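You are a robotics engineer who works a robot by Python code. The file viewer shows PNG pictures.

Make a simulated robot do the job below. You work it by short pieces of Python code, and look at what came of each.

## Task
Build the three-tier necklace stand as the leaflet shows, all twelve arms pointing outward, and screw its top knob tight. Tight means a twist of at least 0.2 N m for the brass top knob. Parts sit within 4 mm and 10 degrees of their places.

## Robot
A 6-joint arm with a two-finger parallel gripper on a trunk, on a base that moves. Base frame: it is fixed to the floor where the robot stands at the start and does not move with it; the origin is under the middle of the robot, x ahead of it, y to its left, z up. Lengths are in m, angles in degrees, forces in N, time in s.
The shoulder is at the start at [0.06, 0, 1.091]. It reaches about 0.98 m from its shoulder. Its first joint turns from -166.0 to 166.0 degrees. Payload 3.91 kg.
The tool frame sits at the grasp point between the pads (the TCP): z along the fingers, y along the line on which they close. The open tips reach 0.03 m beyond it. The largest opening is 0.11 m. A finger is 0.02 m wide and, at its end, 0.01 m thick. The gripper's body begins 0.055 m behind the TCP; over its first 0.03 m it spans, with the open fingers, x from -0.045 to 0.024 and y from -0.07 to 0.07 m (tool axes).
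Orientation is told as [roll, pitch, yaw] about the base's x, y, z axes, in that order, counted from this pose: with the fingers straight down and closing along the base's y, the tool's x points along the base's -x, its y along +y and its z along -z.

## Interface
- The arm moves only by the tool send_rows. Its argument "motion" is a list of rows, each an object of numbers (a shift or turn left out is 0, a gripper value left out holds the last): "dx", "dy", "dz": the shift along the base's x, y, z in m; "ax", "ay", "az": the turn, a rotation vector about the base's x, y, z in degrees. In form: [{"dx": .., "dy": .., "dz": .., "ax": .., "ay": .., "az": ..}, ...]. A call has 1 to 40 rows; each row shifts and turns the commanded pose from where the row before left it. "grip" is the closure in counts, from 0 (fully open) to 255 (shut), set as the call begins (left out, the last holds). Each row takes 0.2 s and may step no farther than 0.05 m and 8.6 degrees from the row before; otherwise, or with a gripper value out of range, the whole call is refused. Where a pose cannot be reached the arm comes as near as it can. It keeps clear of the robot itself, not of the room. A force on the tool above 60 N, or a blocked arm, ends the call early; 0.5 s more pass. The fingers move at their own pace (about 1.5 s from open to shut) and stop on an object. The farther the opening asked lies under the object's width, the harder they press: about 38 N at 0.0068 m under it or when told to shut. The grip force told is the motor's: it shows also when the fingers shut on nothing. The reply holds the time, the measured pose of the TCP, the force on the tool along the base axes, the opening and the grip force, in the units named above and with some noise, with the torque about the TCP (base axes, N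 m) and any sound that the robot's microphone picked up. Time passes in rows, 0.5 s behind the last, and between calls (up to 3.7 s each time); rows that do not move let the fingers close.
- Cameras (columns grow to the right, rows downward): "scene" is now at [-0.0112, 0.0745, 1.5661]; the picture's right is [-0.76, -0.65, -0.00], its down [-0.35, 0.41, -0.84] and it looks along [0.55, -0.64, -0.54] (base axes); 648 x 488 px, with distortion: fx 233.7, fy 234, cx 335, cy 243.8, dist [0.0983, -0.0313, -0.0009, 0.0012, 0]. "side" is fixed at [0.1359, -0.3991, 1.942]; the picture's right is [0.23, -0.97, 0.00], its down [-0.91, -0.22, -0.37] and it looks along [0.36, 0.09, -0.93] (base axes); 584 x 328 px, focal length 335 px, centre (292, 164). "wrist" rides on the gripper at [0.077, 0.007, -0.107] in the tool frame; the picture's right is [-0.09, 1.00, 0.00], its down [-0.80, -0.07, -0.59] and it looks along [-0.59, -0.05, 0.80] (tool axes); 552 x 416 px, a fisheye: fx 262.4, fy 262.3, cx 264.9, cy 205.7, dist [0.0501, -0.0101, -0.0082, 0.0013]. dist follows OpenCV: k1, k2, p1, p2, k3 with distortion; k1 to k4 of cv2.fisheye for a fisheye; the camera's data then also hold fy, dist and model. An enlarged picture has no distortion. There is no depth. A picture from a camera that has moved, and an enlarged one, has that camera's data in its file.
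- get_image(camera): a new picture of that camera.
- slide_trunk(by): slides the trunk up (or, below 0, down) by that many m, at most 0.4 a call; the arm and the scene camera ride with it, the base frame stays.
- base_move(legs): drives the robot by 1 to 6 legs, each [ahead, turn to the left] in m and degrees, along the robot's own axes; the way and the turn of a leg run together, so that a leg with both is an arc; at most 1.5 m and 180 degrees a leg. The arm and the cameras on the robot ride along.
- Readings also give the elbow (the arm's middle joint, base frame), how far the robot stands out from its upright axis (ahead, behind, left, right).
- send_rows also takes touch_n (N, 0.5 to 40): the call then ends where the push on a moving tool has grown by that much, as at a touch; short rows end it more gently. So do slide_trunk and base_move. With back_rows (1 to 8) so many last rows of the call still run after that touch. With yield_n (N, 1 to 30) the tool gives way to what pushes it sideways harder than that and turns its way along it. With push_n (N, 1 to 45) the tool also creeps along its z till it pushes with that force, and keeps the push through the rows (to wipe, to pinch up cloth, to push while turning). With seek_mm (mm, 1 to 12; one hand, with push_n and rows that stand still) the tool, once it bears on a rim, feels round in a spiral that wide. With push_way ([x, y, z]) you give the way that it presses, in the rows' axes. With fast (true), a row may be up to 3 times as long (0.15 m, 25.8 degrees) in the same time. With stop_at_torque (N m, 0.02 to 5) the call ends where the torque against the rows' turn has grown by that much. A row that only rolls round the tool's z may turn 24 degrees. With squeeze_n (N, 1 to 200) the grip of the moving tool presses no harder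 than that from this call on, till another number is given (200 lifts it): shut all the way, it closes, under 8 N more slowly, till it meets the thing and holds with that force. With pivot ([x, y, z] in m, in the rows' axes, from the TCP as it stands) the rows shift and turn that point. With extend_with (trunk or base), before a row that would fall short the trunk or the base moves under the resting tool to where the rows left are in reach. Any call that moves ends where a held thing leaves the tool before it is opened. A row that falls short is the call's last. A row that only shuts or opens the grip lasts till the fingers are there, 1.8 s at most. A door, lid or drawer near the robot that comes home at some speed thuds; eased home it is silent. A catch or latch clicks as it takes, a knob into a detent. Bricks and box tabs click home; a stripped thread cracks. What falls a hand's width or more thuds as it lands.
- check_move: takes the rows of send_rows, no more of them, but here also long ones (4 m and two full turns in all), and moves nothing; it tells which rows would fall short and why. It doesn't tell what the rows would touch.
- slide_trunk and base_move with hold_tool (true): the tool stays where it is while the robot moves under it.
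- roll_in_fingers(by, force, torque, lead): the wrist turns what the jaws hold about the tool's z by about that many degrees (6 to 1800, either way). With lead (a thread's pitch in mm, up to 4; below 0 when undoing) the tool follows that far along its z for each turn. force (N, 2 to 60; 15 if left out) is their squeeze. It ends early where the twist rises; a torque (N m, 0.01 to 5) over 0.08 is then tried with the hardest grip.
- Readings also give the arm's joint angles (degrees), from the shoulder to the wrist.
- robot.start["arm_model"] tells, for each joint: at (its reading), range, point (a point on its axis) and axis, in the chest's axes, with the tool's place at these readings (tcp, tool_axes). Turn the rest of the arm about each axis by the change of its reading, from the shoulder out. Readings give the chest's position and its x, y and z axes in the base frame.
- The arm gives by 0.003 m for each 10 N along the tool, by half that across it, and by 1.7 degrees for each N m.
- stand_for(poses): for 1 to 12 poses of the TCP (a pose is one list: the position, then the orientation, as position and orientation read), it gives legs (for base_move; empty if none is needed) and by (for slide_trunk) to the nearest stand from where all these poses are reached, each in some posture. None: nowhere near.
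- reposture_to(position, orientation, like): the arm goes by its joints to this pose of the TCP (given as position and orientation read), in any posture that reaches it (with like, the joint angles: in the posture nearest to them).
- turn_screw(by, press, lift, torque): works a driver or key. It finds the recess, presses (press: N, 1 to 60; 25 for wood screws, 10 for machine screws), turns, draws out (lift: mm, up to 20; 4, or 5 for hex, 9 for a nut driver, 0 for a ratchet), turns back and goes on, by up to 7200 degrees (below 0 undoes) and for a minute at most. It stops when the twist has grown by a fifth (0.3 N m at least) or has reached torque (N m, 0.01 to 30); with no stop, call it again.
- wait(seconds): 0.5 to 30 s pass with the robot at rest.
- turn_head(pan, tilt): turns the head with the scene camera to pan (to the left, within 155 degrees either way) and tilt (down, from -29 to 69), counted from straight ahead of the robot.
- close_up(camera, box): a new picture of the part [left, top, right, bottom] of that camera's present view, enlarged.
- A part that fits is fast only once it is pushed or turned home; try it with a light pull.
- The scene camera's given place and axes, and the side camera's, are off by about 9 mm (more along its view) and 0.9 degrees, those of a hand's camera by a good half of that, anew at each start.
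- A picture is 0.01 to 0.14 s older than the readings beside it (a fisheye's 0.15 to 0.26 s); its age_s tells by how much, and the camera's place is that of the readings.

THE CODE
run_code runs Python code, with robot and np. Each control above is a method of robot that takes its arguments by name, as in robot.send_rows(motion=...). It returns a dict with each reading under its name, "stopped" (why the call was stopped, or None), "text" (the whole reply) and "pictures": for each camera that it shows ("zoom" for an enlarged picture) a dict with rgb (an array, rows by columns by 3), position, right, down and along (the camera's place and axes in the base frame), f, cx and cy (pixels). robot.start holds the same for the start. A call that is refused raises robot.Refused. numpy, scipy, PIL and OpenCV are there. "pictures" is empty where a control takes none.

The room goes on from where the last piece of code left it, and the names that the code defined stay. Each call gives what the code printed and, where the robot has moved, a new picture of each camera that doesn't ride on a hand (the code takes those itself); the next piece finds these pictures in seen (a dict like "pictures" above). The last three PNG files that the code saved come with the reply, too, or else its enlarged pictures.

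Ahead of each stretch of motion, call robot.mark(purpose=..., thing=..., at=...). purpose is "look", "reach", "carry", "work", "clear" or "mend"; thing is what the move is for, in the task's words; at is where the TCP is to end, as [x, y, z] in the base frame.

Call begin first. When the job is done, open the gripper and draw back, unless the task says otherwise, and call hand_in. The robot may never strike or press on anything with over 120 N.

Request:
begin()

```text
The code runs in /workdir/runs/start0.
t: 0.0
position: [-0.0625, -0.422, 1.1523]
orientation: [0.0, 0.0, 0.0]
ft_force: [-0.1, 0.1, 0.1]
torque: [-0.01, -0.02, 0.0]
opening: 0.1099
gripper_force: 0.0
joint angles: [106.2, 7.4, 0.0, 108.1, 0.0, 64.6, -106.2]
elbow: [0.0353, -0.0857, 1.4831]
trunk travel left (down, up): [-0.516, 0.094]
robot x, y, heading: [-0.0015, 0.0005, -0.0]
stands out: [0.26, 0.26, 0.263, 0.492]
chest position: [0.0001, 0.0001, 1.0904]
chest axes: [[1.0, -0.0001, 0.0001], [0.0001, 1.0, 0.0], [-0.0001, 0.0, 1.0]]
head pan, tilt: [-49.1, 32.8]
at 0 s; pictures: scene, side
```

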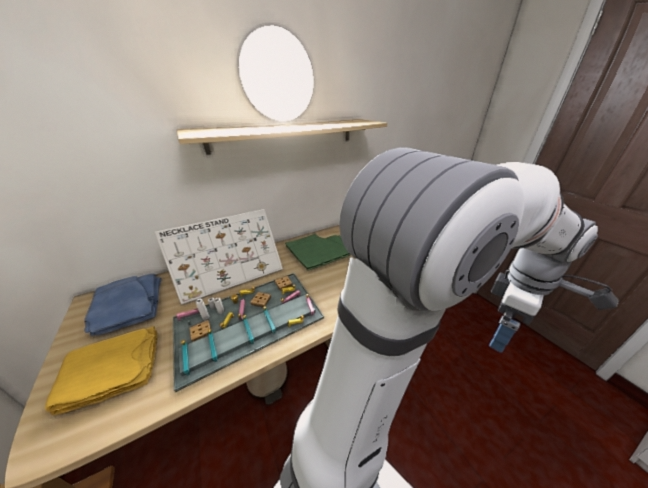

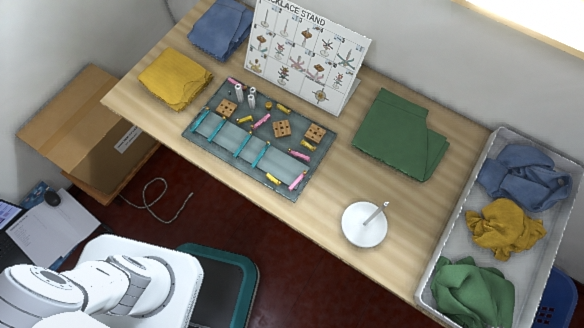

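```python
from PIL import Image
import cv2
print(robot.start.keys())
print(robot.start['arm_model'])
print(robot.start['text'])
def save(p,name,scale=1):
    im=Image.fromarray(p['rgb'])
    if scale!=1: im=im.resize((int(im.width*scale),int(im.height*scale)),Image.LANCZOS)
    im.save(name)
z1=robot.close_up(camera='side',box=[240,0,380,120])
print(z1['text']); print({k:v for k,v in z1['pictures']['zoom'].items() if k!='rgb'}, z1['pictures']['zoom']['rgb'].shape)
z2=robot.close_up(camera='scene',box=[150,200,290,310])
z3=robot.close_up(camera='side',box=[175,70,345,210])
```

```text
dict_keys(['stopped', 'text', 't', 'position', 'orientation', 'ft_force', 'torque', 'opening', 'gripper_force', 'joint angles', 'elbow', 'trunk travel left (down, up)', 'robot x, y, heading', 'stands out', 'chest position', 'chest axes', 'head pan, tilt', 'pictures', 'arm_model'])
{'at': [106.17, 7.37, 0.0, 108.08, -0.01, 64.55, -106.16], 'range': [[-164.0, 164.0], [-84.0, 118.0], [0.0, 0.0], [2.0, 147.0], [-164.0, 164.0], [-115.0, 115.0], [-172.0, 172.0]], 'point': [[0.0601, 0.0, -0.1599], [0.0601, 0.0, 0.0001], [0.0558, -0.0148, 0.1192], [0.0354, -0.0852, 0.392], [0.0011, -0.2035, 0.3753], [-0.0621, -0.4217, 0.2672], [-0.0621, -0.4217, 0.1972]], 'axis': [[-0.0001, 0.0, -1.0], [0.9605, -0.2784, -0.0001], [0.0, 0.0, 0.0], [0.9605, -0.2784, -0.0001], [-0.2514, -0.8673, -0.4296], [0.9605, -0.2784, -0.0002], [-0.0002, -0.0001, -1.0]], 'slides': [False, False, False, False, False, False, False], 'tcp': [-0.0622, -0.4217, 0.0622], 'tool_axes': [[-1.0, 0.0001, 0.0002], [0.0001, 1.0, -0.0001], [-0.0002, -0.0001, -1.0]]}
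t: 0.0
position: [-0.0625, -0.422, 1.1523]
orientation: [0.0, 0.0, 0.0]
ft_force: [-0.1, 0.1, 0.1]
torque: [-0.01, -0.02, 0.0]
opening: 0.1099
gripper_force: 0.0
joint angles: [106.2, 7.4, 0.0, 108.1, 0.0, 64.6, -106.2]
elbow: [0.0353, -0.0857, 1.4831]
trunk travel left (down, up): [-0.516, 0.094]
robot x, y, heading: [-0.0015, 0.0005, -0.0]
stands out: [0.26, 0.26, 0.263, 0.492]
chest position: [0.0001, 0.0001, 1.0904]
chest axes: [[1.0, -0.0001, 0.0001], [0.0001, 1.0, 0.0], [-0.0001, 0.0, 1.0]]
head pan, tilt: [-49.1, 32.8]
2.73 times; it has an f, cx and cy of its own
{'position': array([ 0.1359, -0.3991,  1.942 ]), 'right': array([ 0.2335, -0.9724,  0.    ]), 'down': array([-0.9051, -0.2173, -0.3654]), 'along': array([ 0.3553,  0.0853, -0.9308]), 'f': 915.4, 'cx': 242.8, 'cy': 448.3, 'age_s': 0.111} (328, 584, 3)
at 0 s; pictures: 002_zoom.png, 003_zoom.png, 004_zoom.png
```

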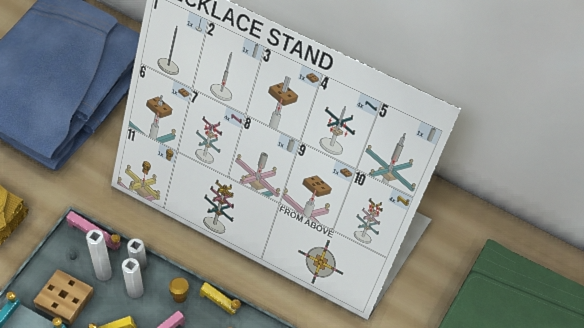

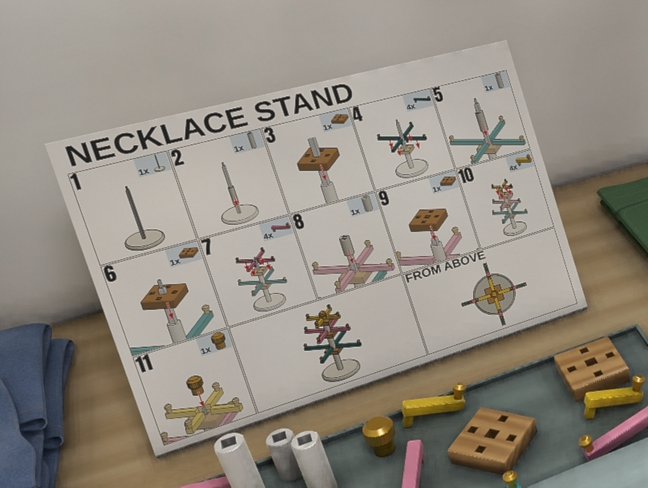

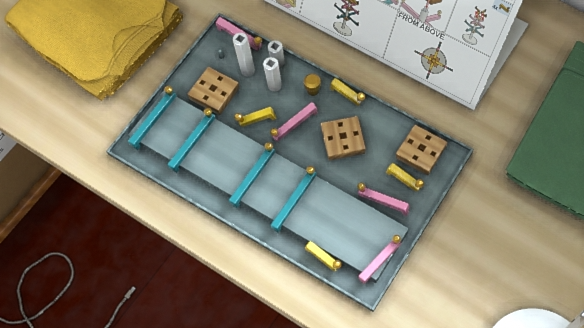

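```python
def zoom(cam,box,name=None,scale=1):
    z=robot.close_up(camera=cam,box=box)['pictures']['zoom']
    if name: save(z,name,scale)
    return z
a=zoom('scene',[160,222,225,271],'a.png',1.6)
b=zoom('scene',[212,208,277,257],'b.png',1.6)
c=zoom('scene',[170,255,235,304],'c.png',1.6)
```

```text
at 0 s; pictures: a.png, b.png, c.png
```

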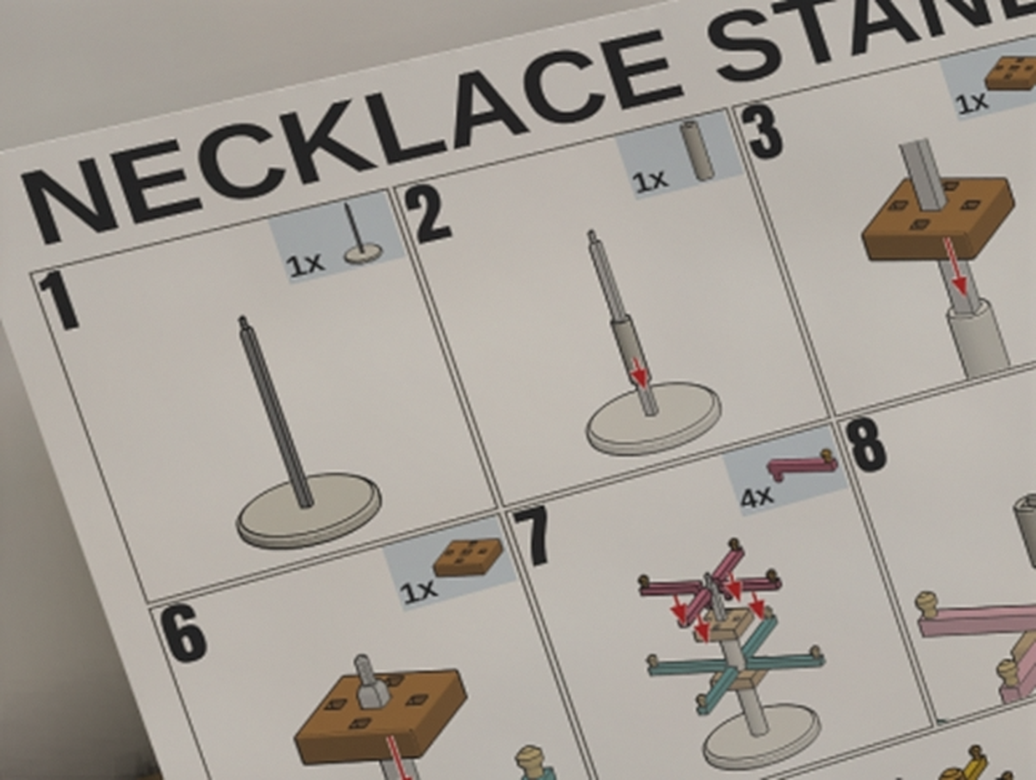

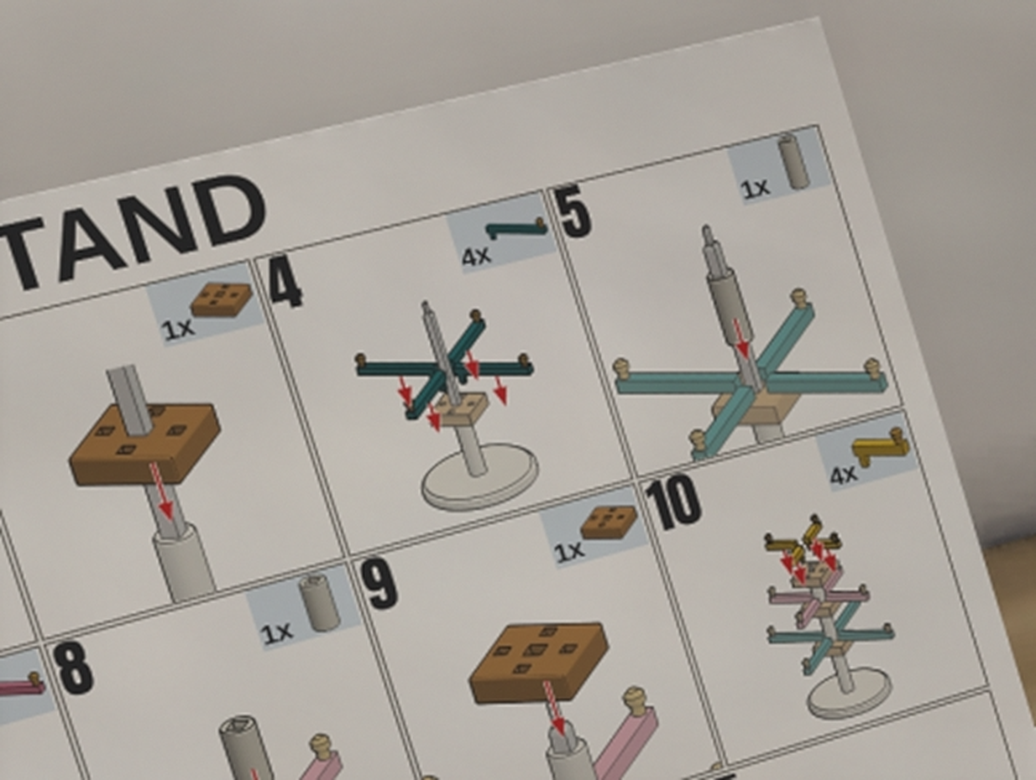

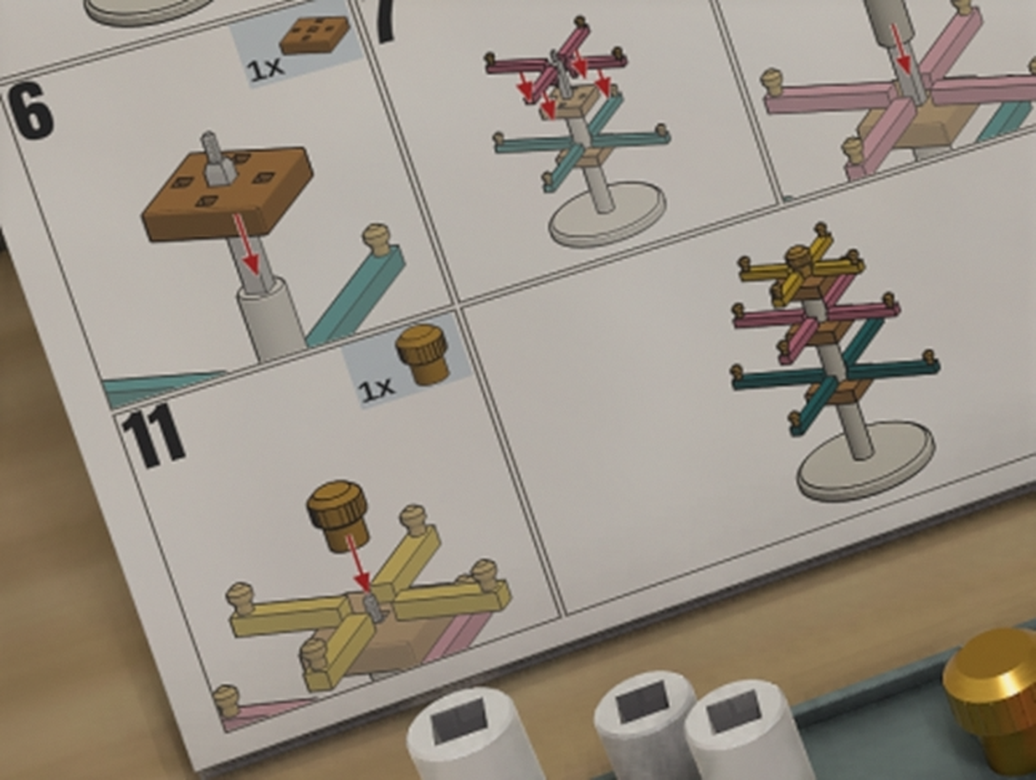

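```python
a=zoom('scene',[165,290,245,350],'a.png',1.6)
b=zoom('scene',[235,265,325,333],'b.png',1.6)
c=zoom('scene',[165,315,285,395],'c.png',1.6)
```

```text
at 0 s; pictures: a.png, b.png, c.png
```

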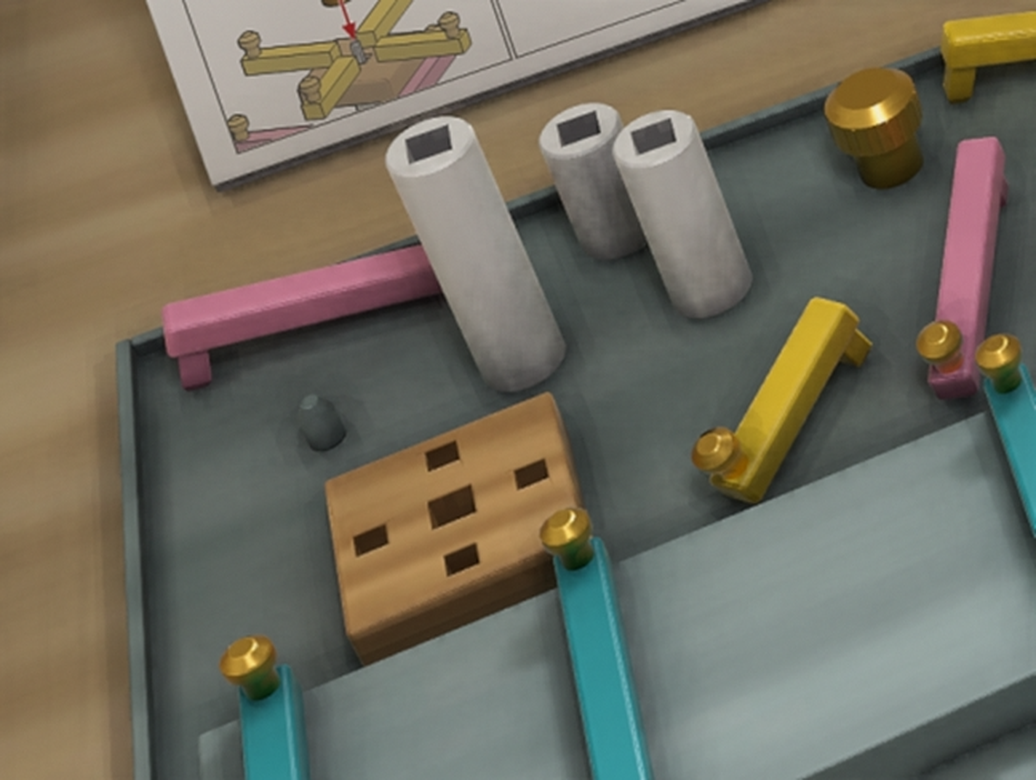

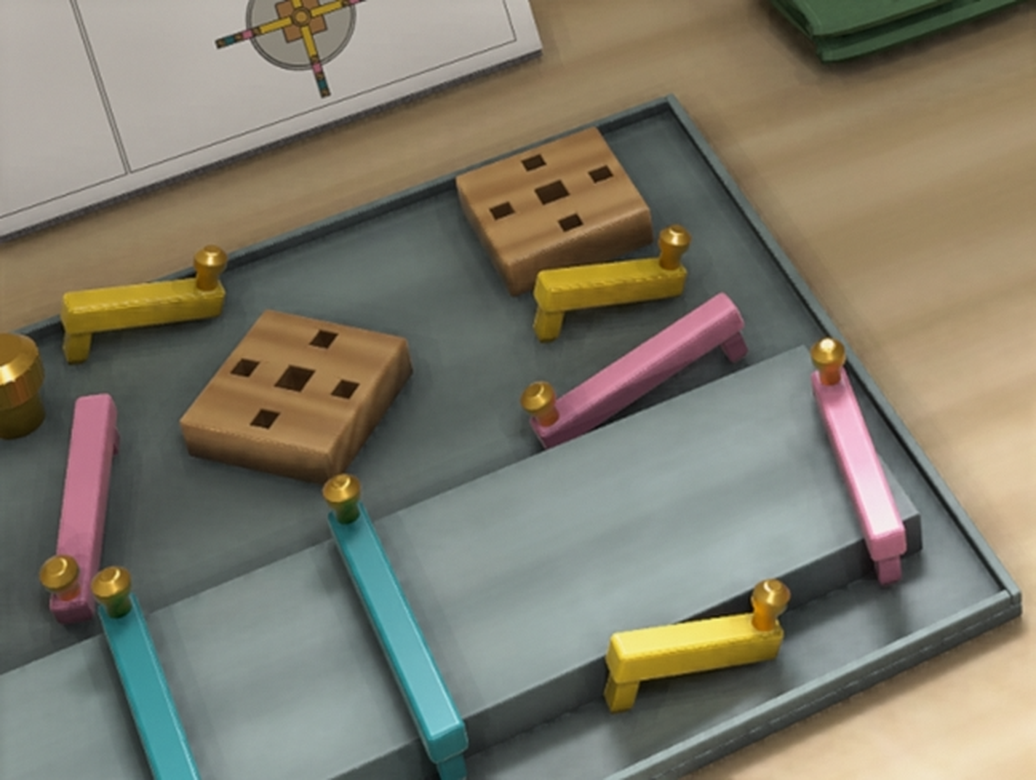

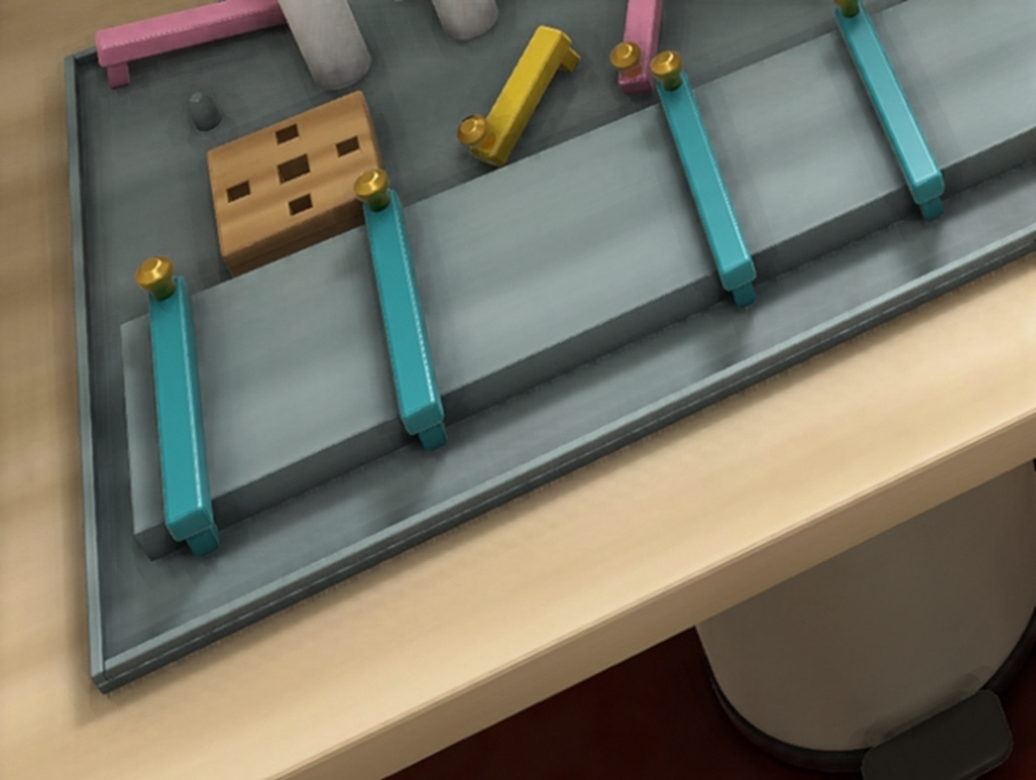

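```python
a=zoom('side',[195,72,292,127],'a.png',1.8)
b=zoom('side',[250,110,347,165],'b.png',1.8)
c=zoom('side',[320,195,417,250],'c.png',1.8)
```

```text
at 0 s; pictures: a.png, b.png, c.png
```

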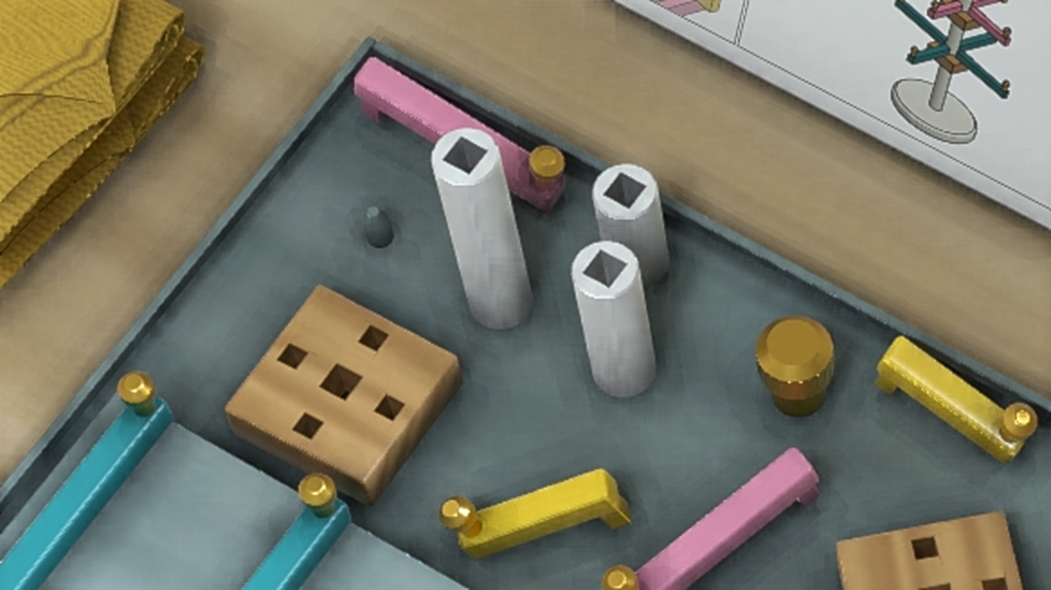

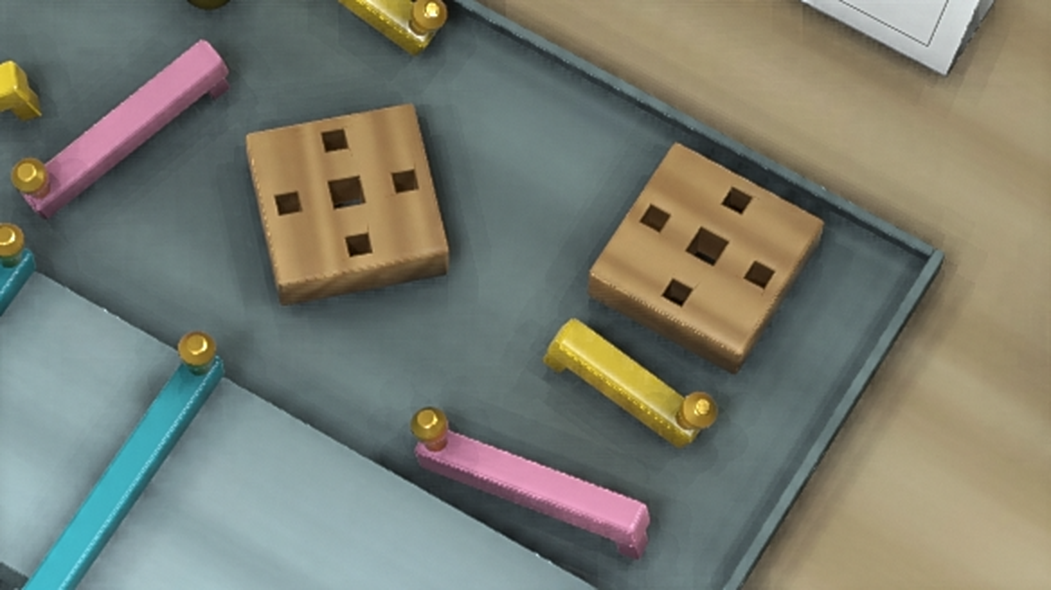

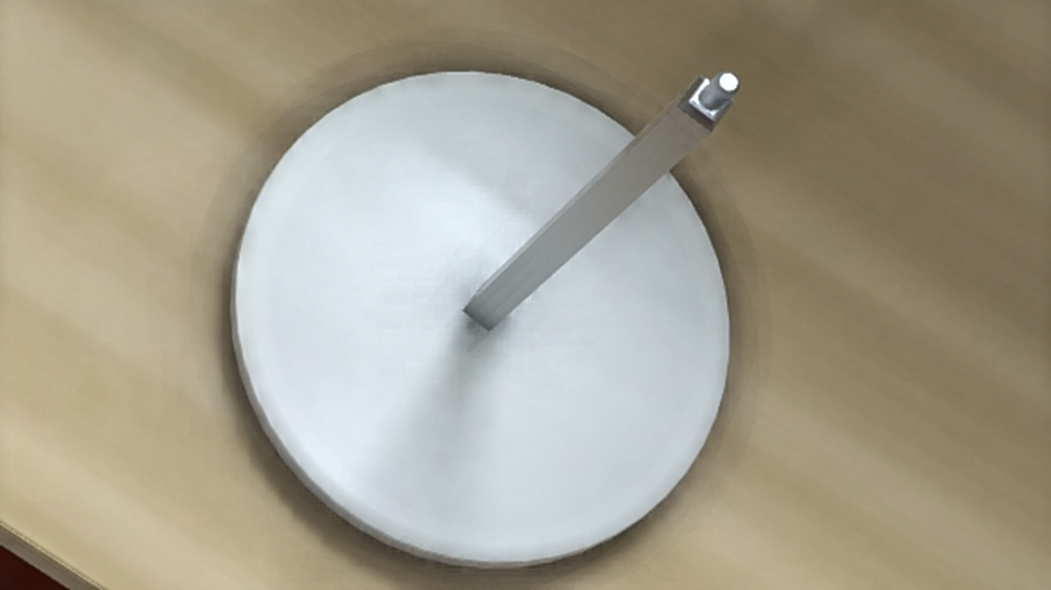

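```python
def ray(p,u,v):
    d=p['along']+p['right']*(u-p['cx'])/p['f']+p['down']*(v-p['cy'])/p['f']
    return np.array(p['position']),d/np.linalg.norm(d)
def tri(rays):
    A=np.zeros((3,3));b=np.zeros(3)
    for o,d in rays:
        M=np.eye(3)-np.outer(d,d);A+=M;b+=M@o
    X=np.linalg.solve(A,b)
    return X,[float(np.linalg.norm(np.cross(X-o,d))) for o,d in rays]
def onz(r,z):
    o,d=r; return o+d*(z-o[2])/d[2]
def proj(p,X):
    X=np.asarray(X)-p['position']
    return np.stack([p['cx']+p['f']*(X@p['right'])/(X@p['along']),p['cy']+p['f']*(X@p['down'])/(X@p['along'])],-1)
def R_(p,u,v,s): return ray(p,(u+.5)/s-.5,(v+.5)/s-.5)
np.set_printoptions(precision=4,suppress=True,linewidth=160)
sA,sB,sC=a,b,c
cA=zoom('scene',[165,290,245,350]);cB=zoom('scene',[235,265,325,333])
pairs={'hubA':((cA,452,506),(sA,340,381)),'long':((cA,429,143),(sA,465,154)),'mid':((cA,654,136),(sA,605,268)),'short':((cA,578,128),(sA,624,190)),
'knob':((cA,870,93),(sA,795,346)),'hubB':((cB,294,378),(sB,344,191)),'hubC':((cB,551,191),(sB,707,245)),'traycorner':((cB,671,97),(sB,940,252)),'traycorner2':((cA,121,345),(sA,371,39))}
for k,(x,y) in pairs.items():
    print(k,*tri([R_(*x,1.6),R_(*y,1.8)]))
print(sC['f'],cA['f'])
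```

```text
hubA [ 0.6927 -0.0234  0.8797] [0.009067523917272563, 0.009067523917272648]
long [ 0.7474 -0.0618  0.9477] [0.009081380190757571, 0.00908138019075751]
mid [ 0.7312 -0.1105  0.9231] [0.008680729405192647, 0.008680729405192364]
short [ 0.7734 -0.103   0.9039] [0.009044901672821397, 0.009044901672821378]
knob [ 0.7361 -0.1714  0.8903] [0.008547076034769377, 0.008547076034769285]
hubB [ 0.6608 -0.2378  0.8782] [0.007931651818467417, 0.007931651818467453]
hubC [ 0.6705 -0.3583  0.8766] [0.0074055178359041665, 0.007405517835904286]
traycorner [ 0.6926 -0.434   0.8628] [0.007941140009478721, 0.0079411400094788]
traycorner2 [0.837  0.0126 0.8645] [0.01037470215923615, 0.01037470215923631]
1997.1 1937.5
at 0 s; pictures: 014_zoom.png, 015_zoom.png
```

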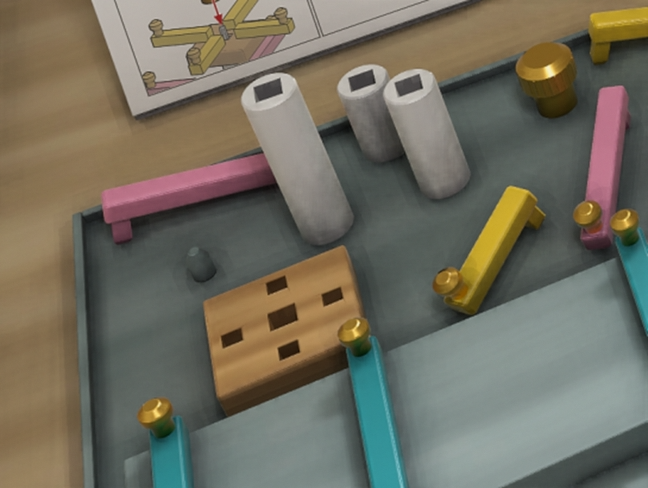

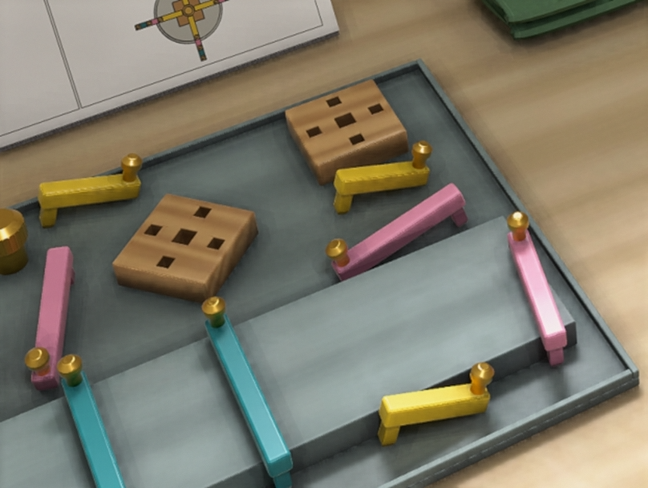

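```python
S=robot.start['pictures']['side']
for k,uv in {'edge0':(101,103),'edge1':(455,327),'tray FL':(181,136),'tray FR':(295,203),'tray BR':(336,135),'tray BL':(229,77),'stand':(364,225),'leafL':(245,68),'leafR':(338,118),'basket':(416,297)}.items():
    print(k,onz(ray(S,*uv),0.855))
foot=onz(R_(sC,480,317,1.8),0.867);print(foot)
o,d=R_(sC,728,82,1.8)
for z in [1.05,1.07,1.09,1.1,1.12]: print(onz((o,d),z))
print(onz(ray(S,255,262),0.3),onz(ray(S,180,245),0.3),onz(ray(S,245,325),0.3))
save(S,'a.png',2)
save(robot.start['pictures']['scene'],'b.png',2)
```

```text
edge0 [0.6226 0.4555 0.855 ]
edge1 [ 0.1638 -0.8832  0.855 ]
tray FL [0.5628 0.115  0.855 ]
tray FR [ 0.4173 -0.3418  0.855 ]
tray BR [ 0.6973 -0.4277  0.855 ]
tray BL [0.8466 0.0231 0.855 ]
stand [ 0.3982 -0.5771  0.855 ]
leafL [ 0.9017 -0.0253  0.855 ]
leafR [ 0.7675 -0.4218  0.855 ]
basket [ 0.2191 -0.7639  0.855 ]
[ 0.397  -0.5756  0.867 ]
[ 0.4269 -0.5976  1.05  ]
[ 0.4204 -0.5932  1.07  ]
[ 0.4139 -0.5887  1.09  ]
[ 0.4106 -0.5865  1.1   ]
[ 0.4041 -0.582   1.12  ]
[ 0.2382 -0.1948  0.3   ] [0.2298 0.1776 0.3   ] [-0.0312 -0.225   0.3   ]
at 0 s; pictures: a.png, b.png
```

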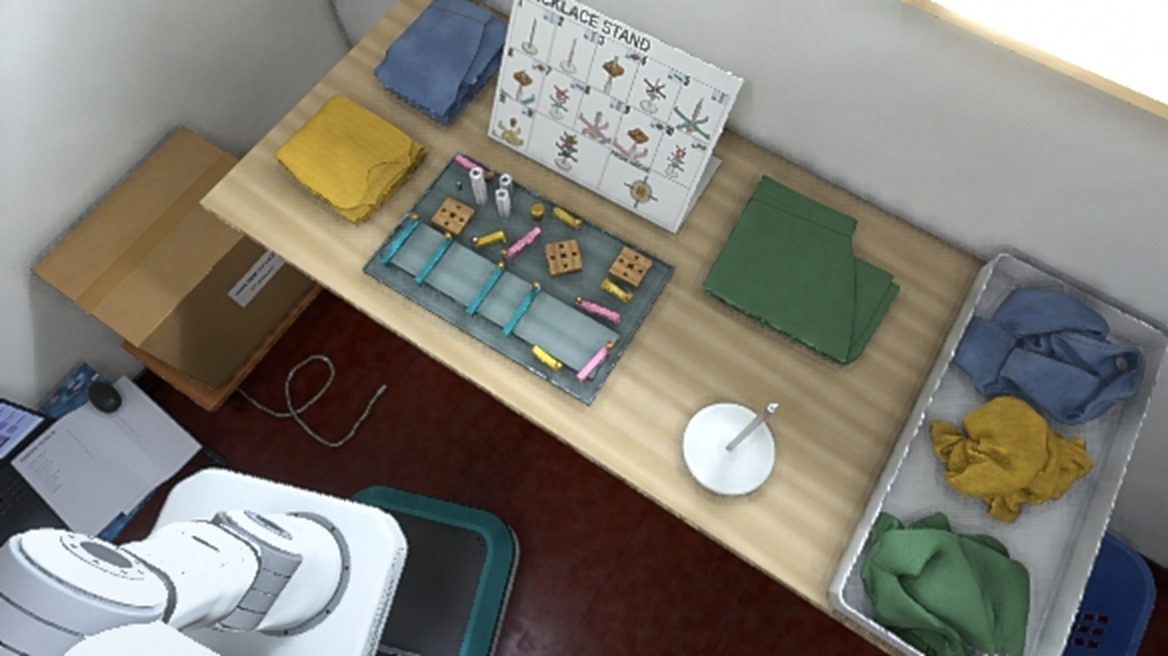

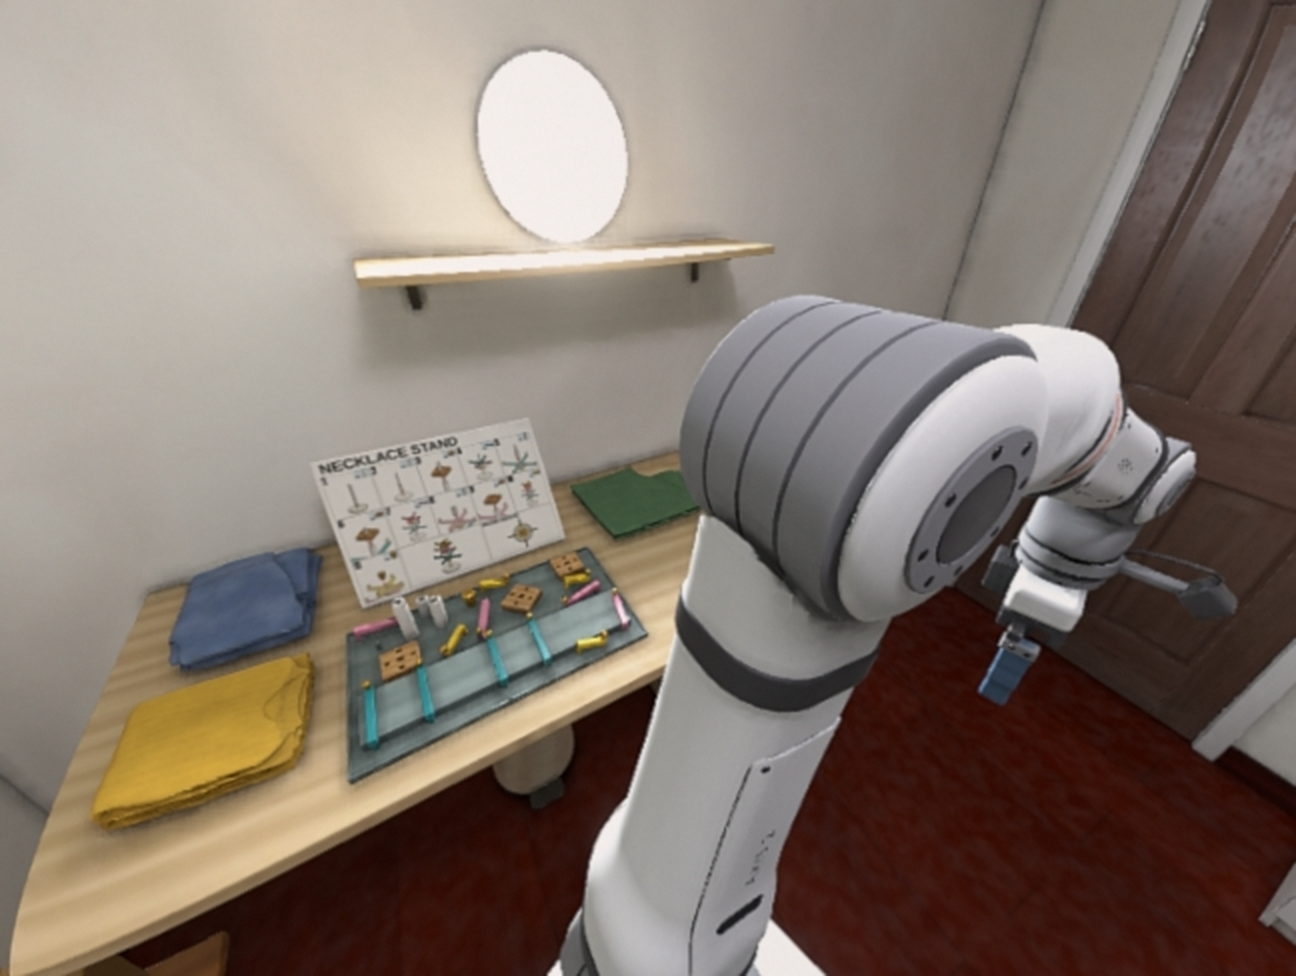

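```python
w=robot.get_image(camera='wrist')
W0=w['pictures']['wrist'];print({k:v for k,v in W0.items() if k!='rgb'})
save(W0,'a.png',2)
g=zoom('scene',[460,210,640,370],'b.png',1.8);G0=g
h=zoom('scene',[228,250,285,293],'c.png',1.6)
```

```text
{'position': array([-0.1386, -0.4158,  1.2599]), 'right': array([0.0902, 0.9959, 0.0004]), 'down': array([ 0.8   , -0.0727,  0.5956]), 'along': array([ 0.5933, -0.0534, -0.8033]), 'f': 262.4, 'cx': 264.9, 'cy': 205.7, 'fy': 262.3, 'dist': array([ 0.0501, -0.0101, -0.0082,  0.0013]), 'model': 'fisheye', 'age_s': 0.25}
at 0 s; pictures: a.png, b.png, c.png
```

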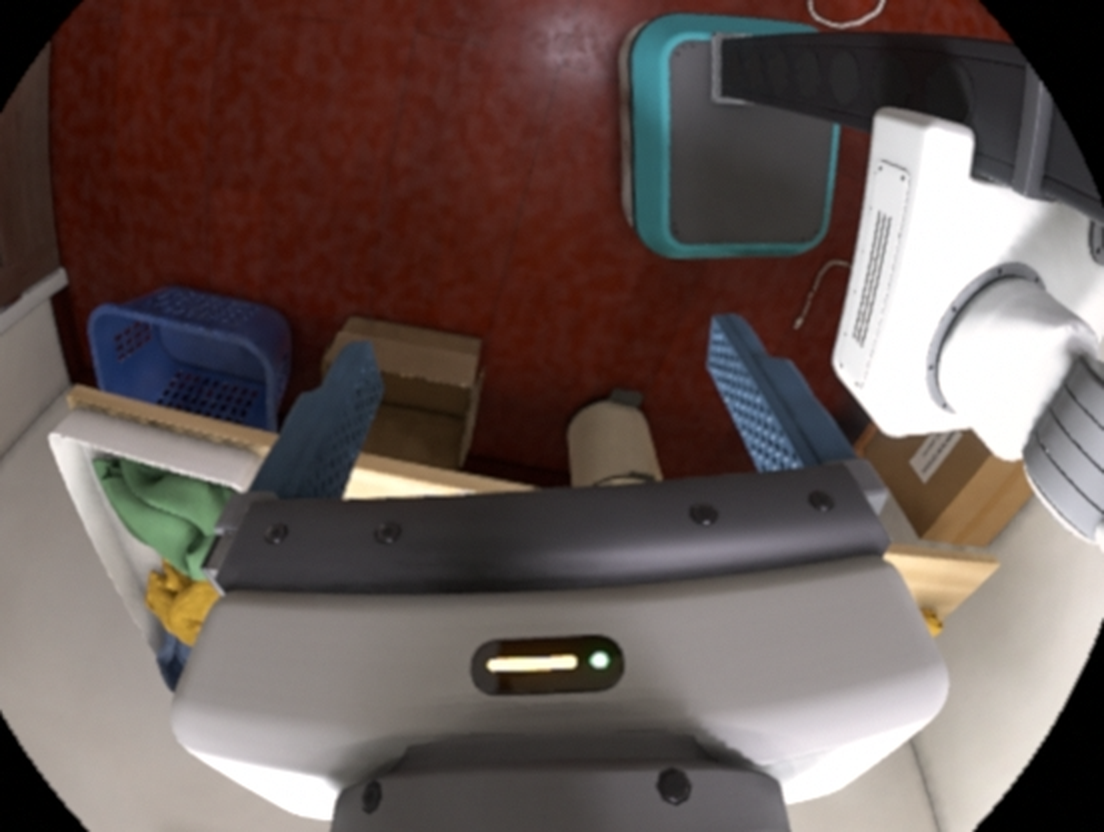

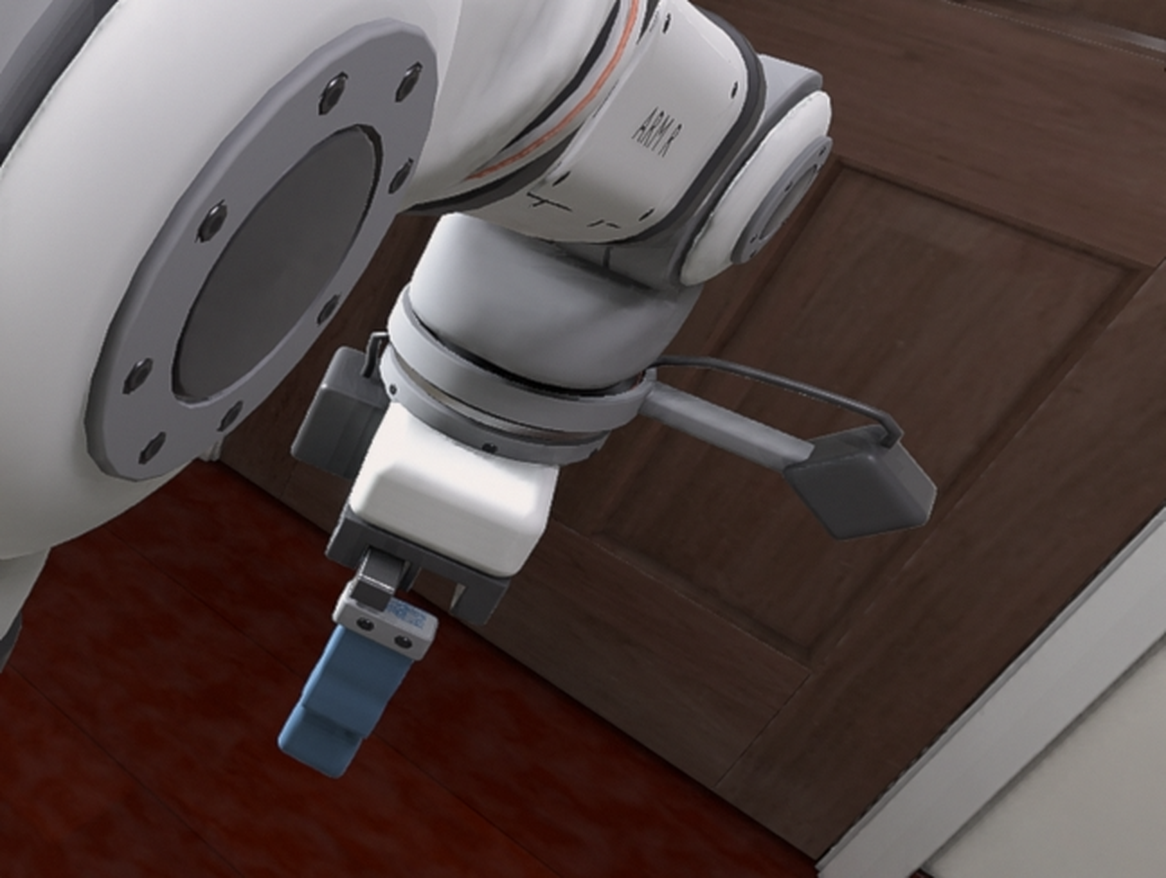

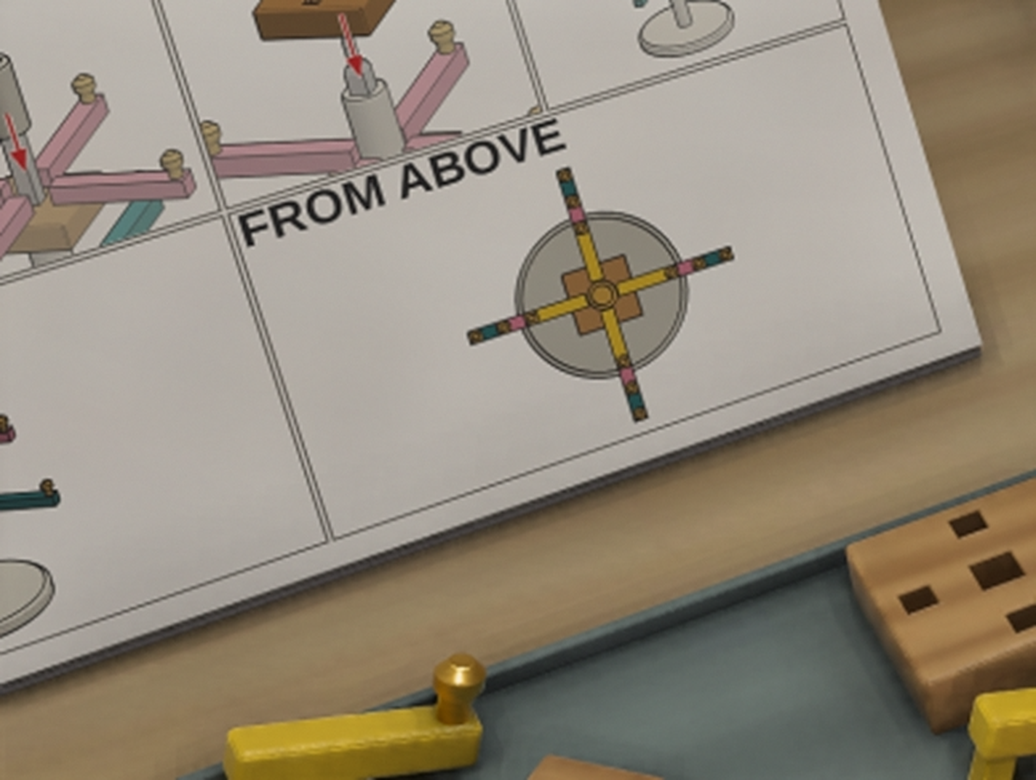

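```python
def ony(r,y):
    o,d=r; return o+d*(y-o[1])/d[1]
tcp=np.array(robot.start['position'])
def tl(X): d=X-tcp; return np.array([-d[0],d[1],-d[2]])
for k,(u,v,yy) in {'tipL':(279,745,.065),'tipR':(340,778,.065),'boxBL':(291,455,.015),'boxTL':(338,348,.015),'boxB':(345,480,.015),'cam bottom':(838,540,.022),'cam right':(935,505,.022),'cam left':(783,470,.022),'cam top':(890,430,.022),'flangeL':(382,370,0),'flangeR':(635,420,0),'bodyBL':(327,555,.06),'bodyBR':(487,623,.06),'whiteL':(352,505,.07),'whiteR':(520,572,.07),'wristR':(830,130,0),'wristL':(415,270,0)}.items():
    print(k,tl(ony(R_(G0,u,v,1.8),tcp[1]+yy)))
# part sizes in side view (z guessed)
def P(p,u,v,z,s=1.8): return onz(R_(p,u,v,s),z)
hc=[P(sB,*uv,0.878) for uv in [(247,135),(413,103),(448,252),(280,286)]]
print('hub sides',[np.linalg.norm(hc[i]-hc[i-1]) for i in range(4)])
hh=[P(sB,*uv,0.878) for uv in [(334,140),(405,181),(358,244),(287,203)]]
print('holes',np.linalg.norm(hh[0]-hh[2]),np.linalg.norm(hh[1]-hh[3]))
print('centre hole',np.linalg.norm(P(sB,328,181,.878)-P(sB,358,176,.878)),'side hole',np.linalg.norm(P(sB,321,133,.878)-P(sB,345,129,.878)))
print('sleeve dia',np.linalg.norm(P(sA,432,160,.947)-P(sA,499,152,.947)))
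print('base dia',np.linalg.norm(P(sC,233,300,.867)-P(sC,730,335,.867)))
pc=[P(sC,*uv,0.867) for uv in [(463,310),(490,331)]];print(pc[1]-pc[0],np.degrees(np.arctan2(*(pc[1]-pc[0])[[1,0]])))
a=zoom('side',[375,195,399,213],'a.png',1.8);b=zoom('side',[352,212,384,232],'b.png',1.8)
```

```text
tipL [-0.0141  0.065   0.0251]
tipR [0.0059 0.065  0.0254]
boxBL [-0.0486  0.015  -0.0623]
boxTL [-0.0496  0.015  -0.1129]
boxB [-0.0306  0.015  -0.0613]
cam bottom [ 0.0807  0.022  -0.1155]
cam right [ 0.0917  0.022  -0.1374]
cam left [ 0.0618  0.022  -0.1314]
cam top [ 0.0746  0.022  -0.1552]
flangeL [-0.0349 -0.     -0.1013]
flangeR [ 0.031   0.     -0.1172]
bodyBL [-0.0274  0.06   -0.0621]
bodyBR [ 0.0178  0.06   -0.0637]
whiteL [-0.0283  0.07   -0.0934]
whiteR [ 0.0163  0.07   -0.0951]
wristR [ 0.0321  0.     -0.226 ]
wristL [-0.0392  0.     -0.1435]
hub sides [np.float64(0.05729278835954797), np.float64(0.05674190798695573), np.float64(0.05692425051777521), np.float64(0.05657278870473614)]
holes 0.039642247303068874 0.03994300727893919
centre hole 0.010129919201336822 side hole 0.008148053400690235
sleeve dia 0.02195221137469219
base dia 0.148641320895755
[-0.0044 -0.0089  0.    ] -116.21533242351896
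at 0 s; pictures: a.png, b.png
```

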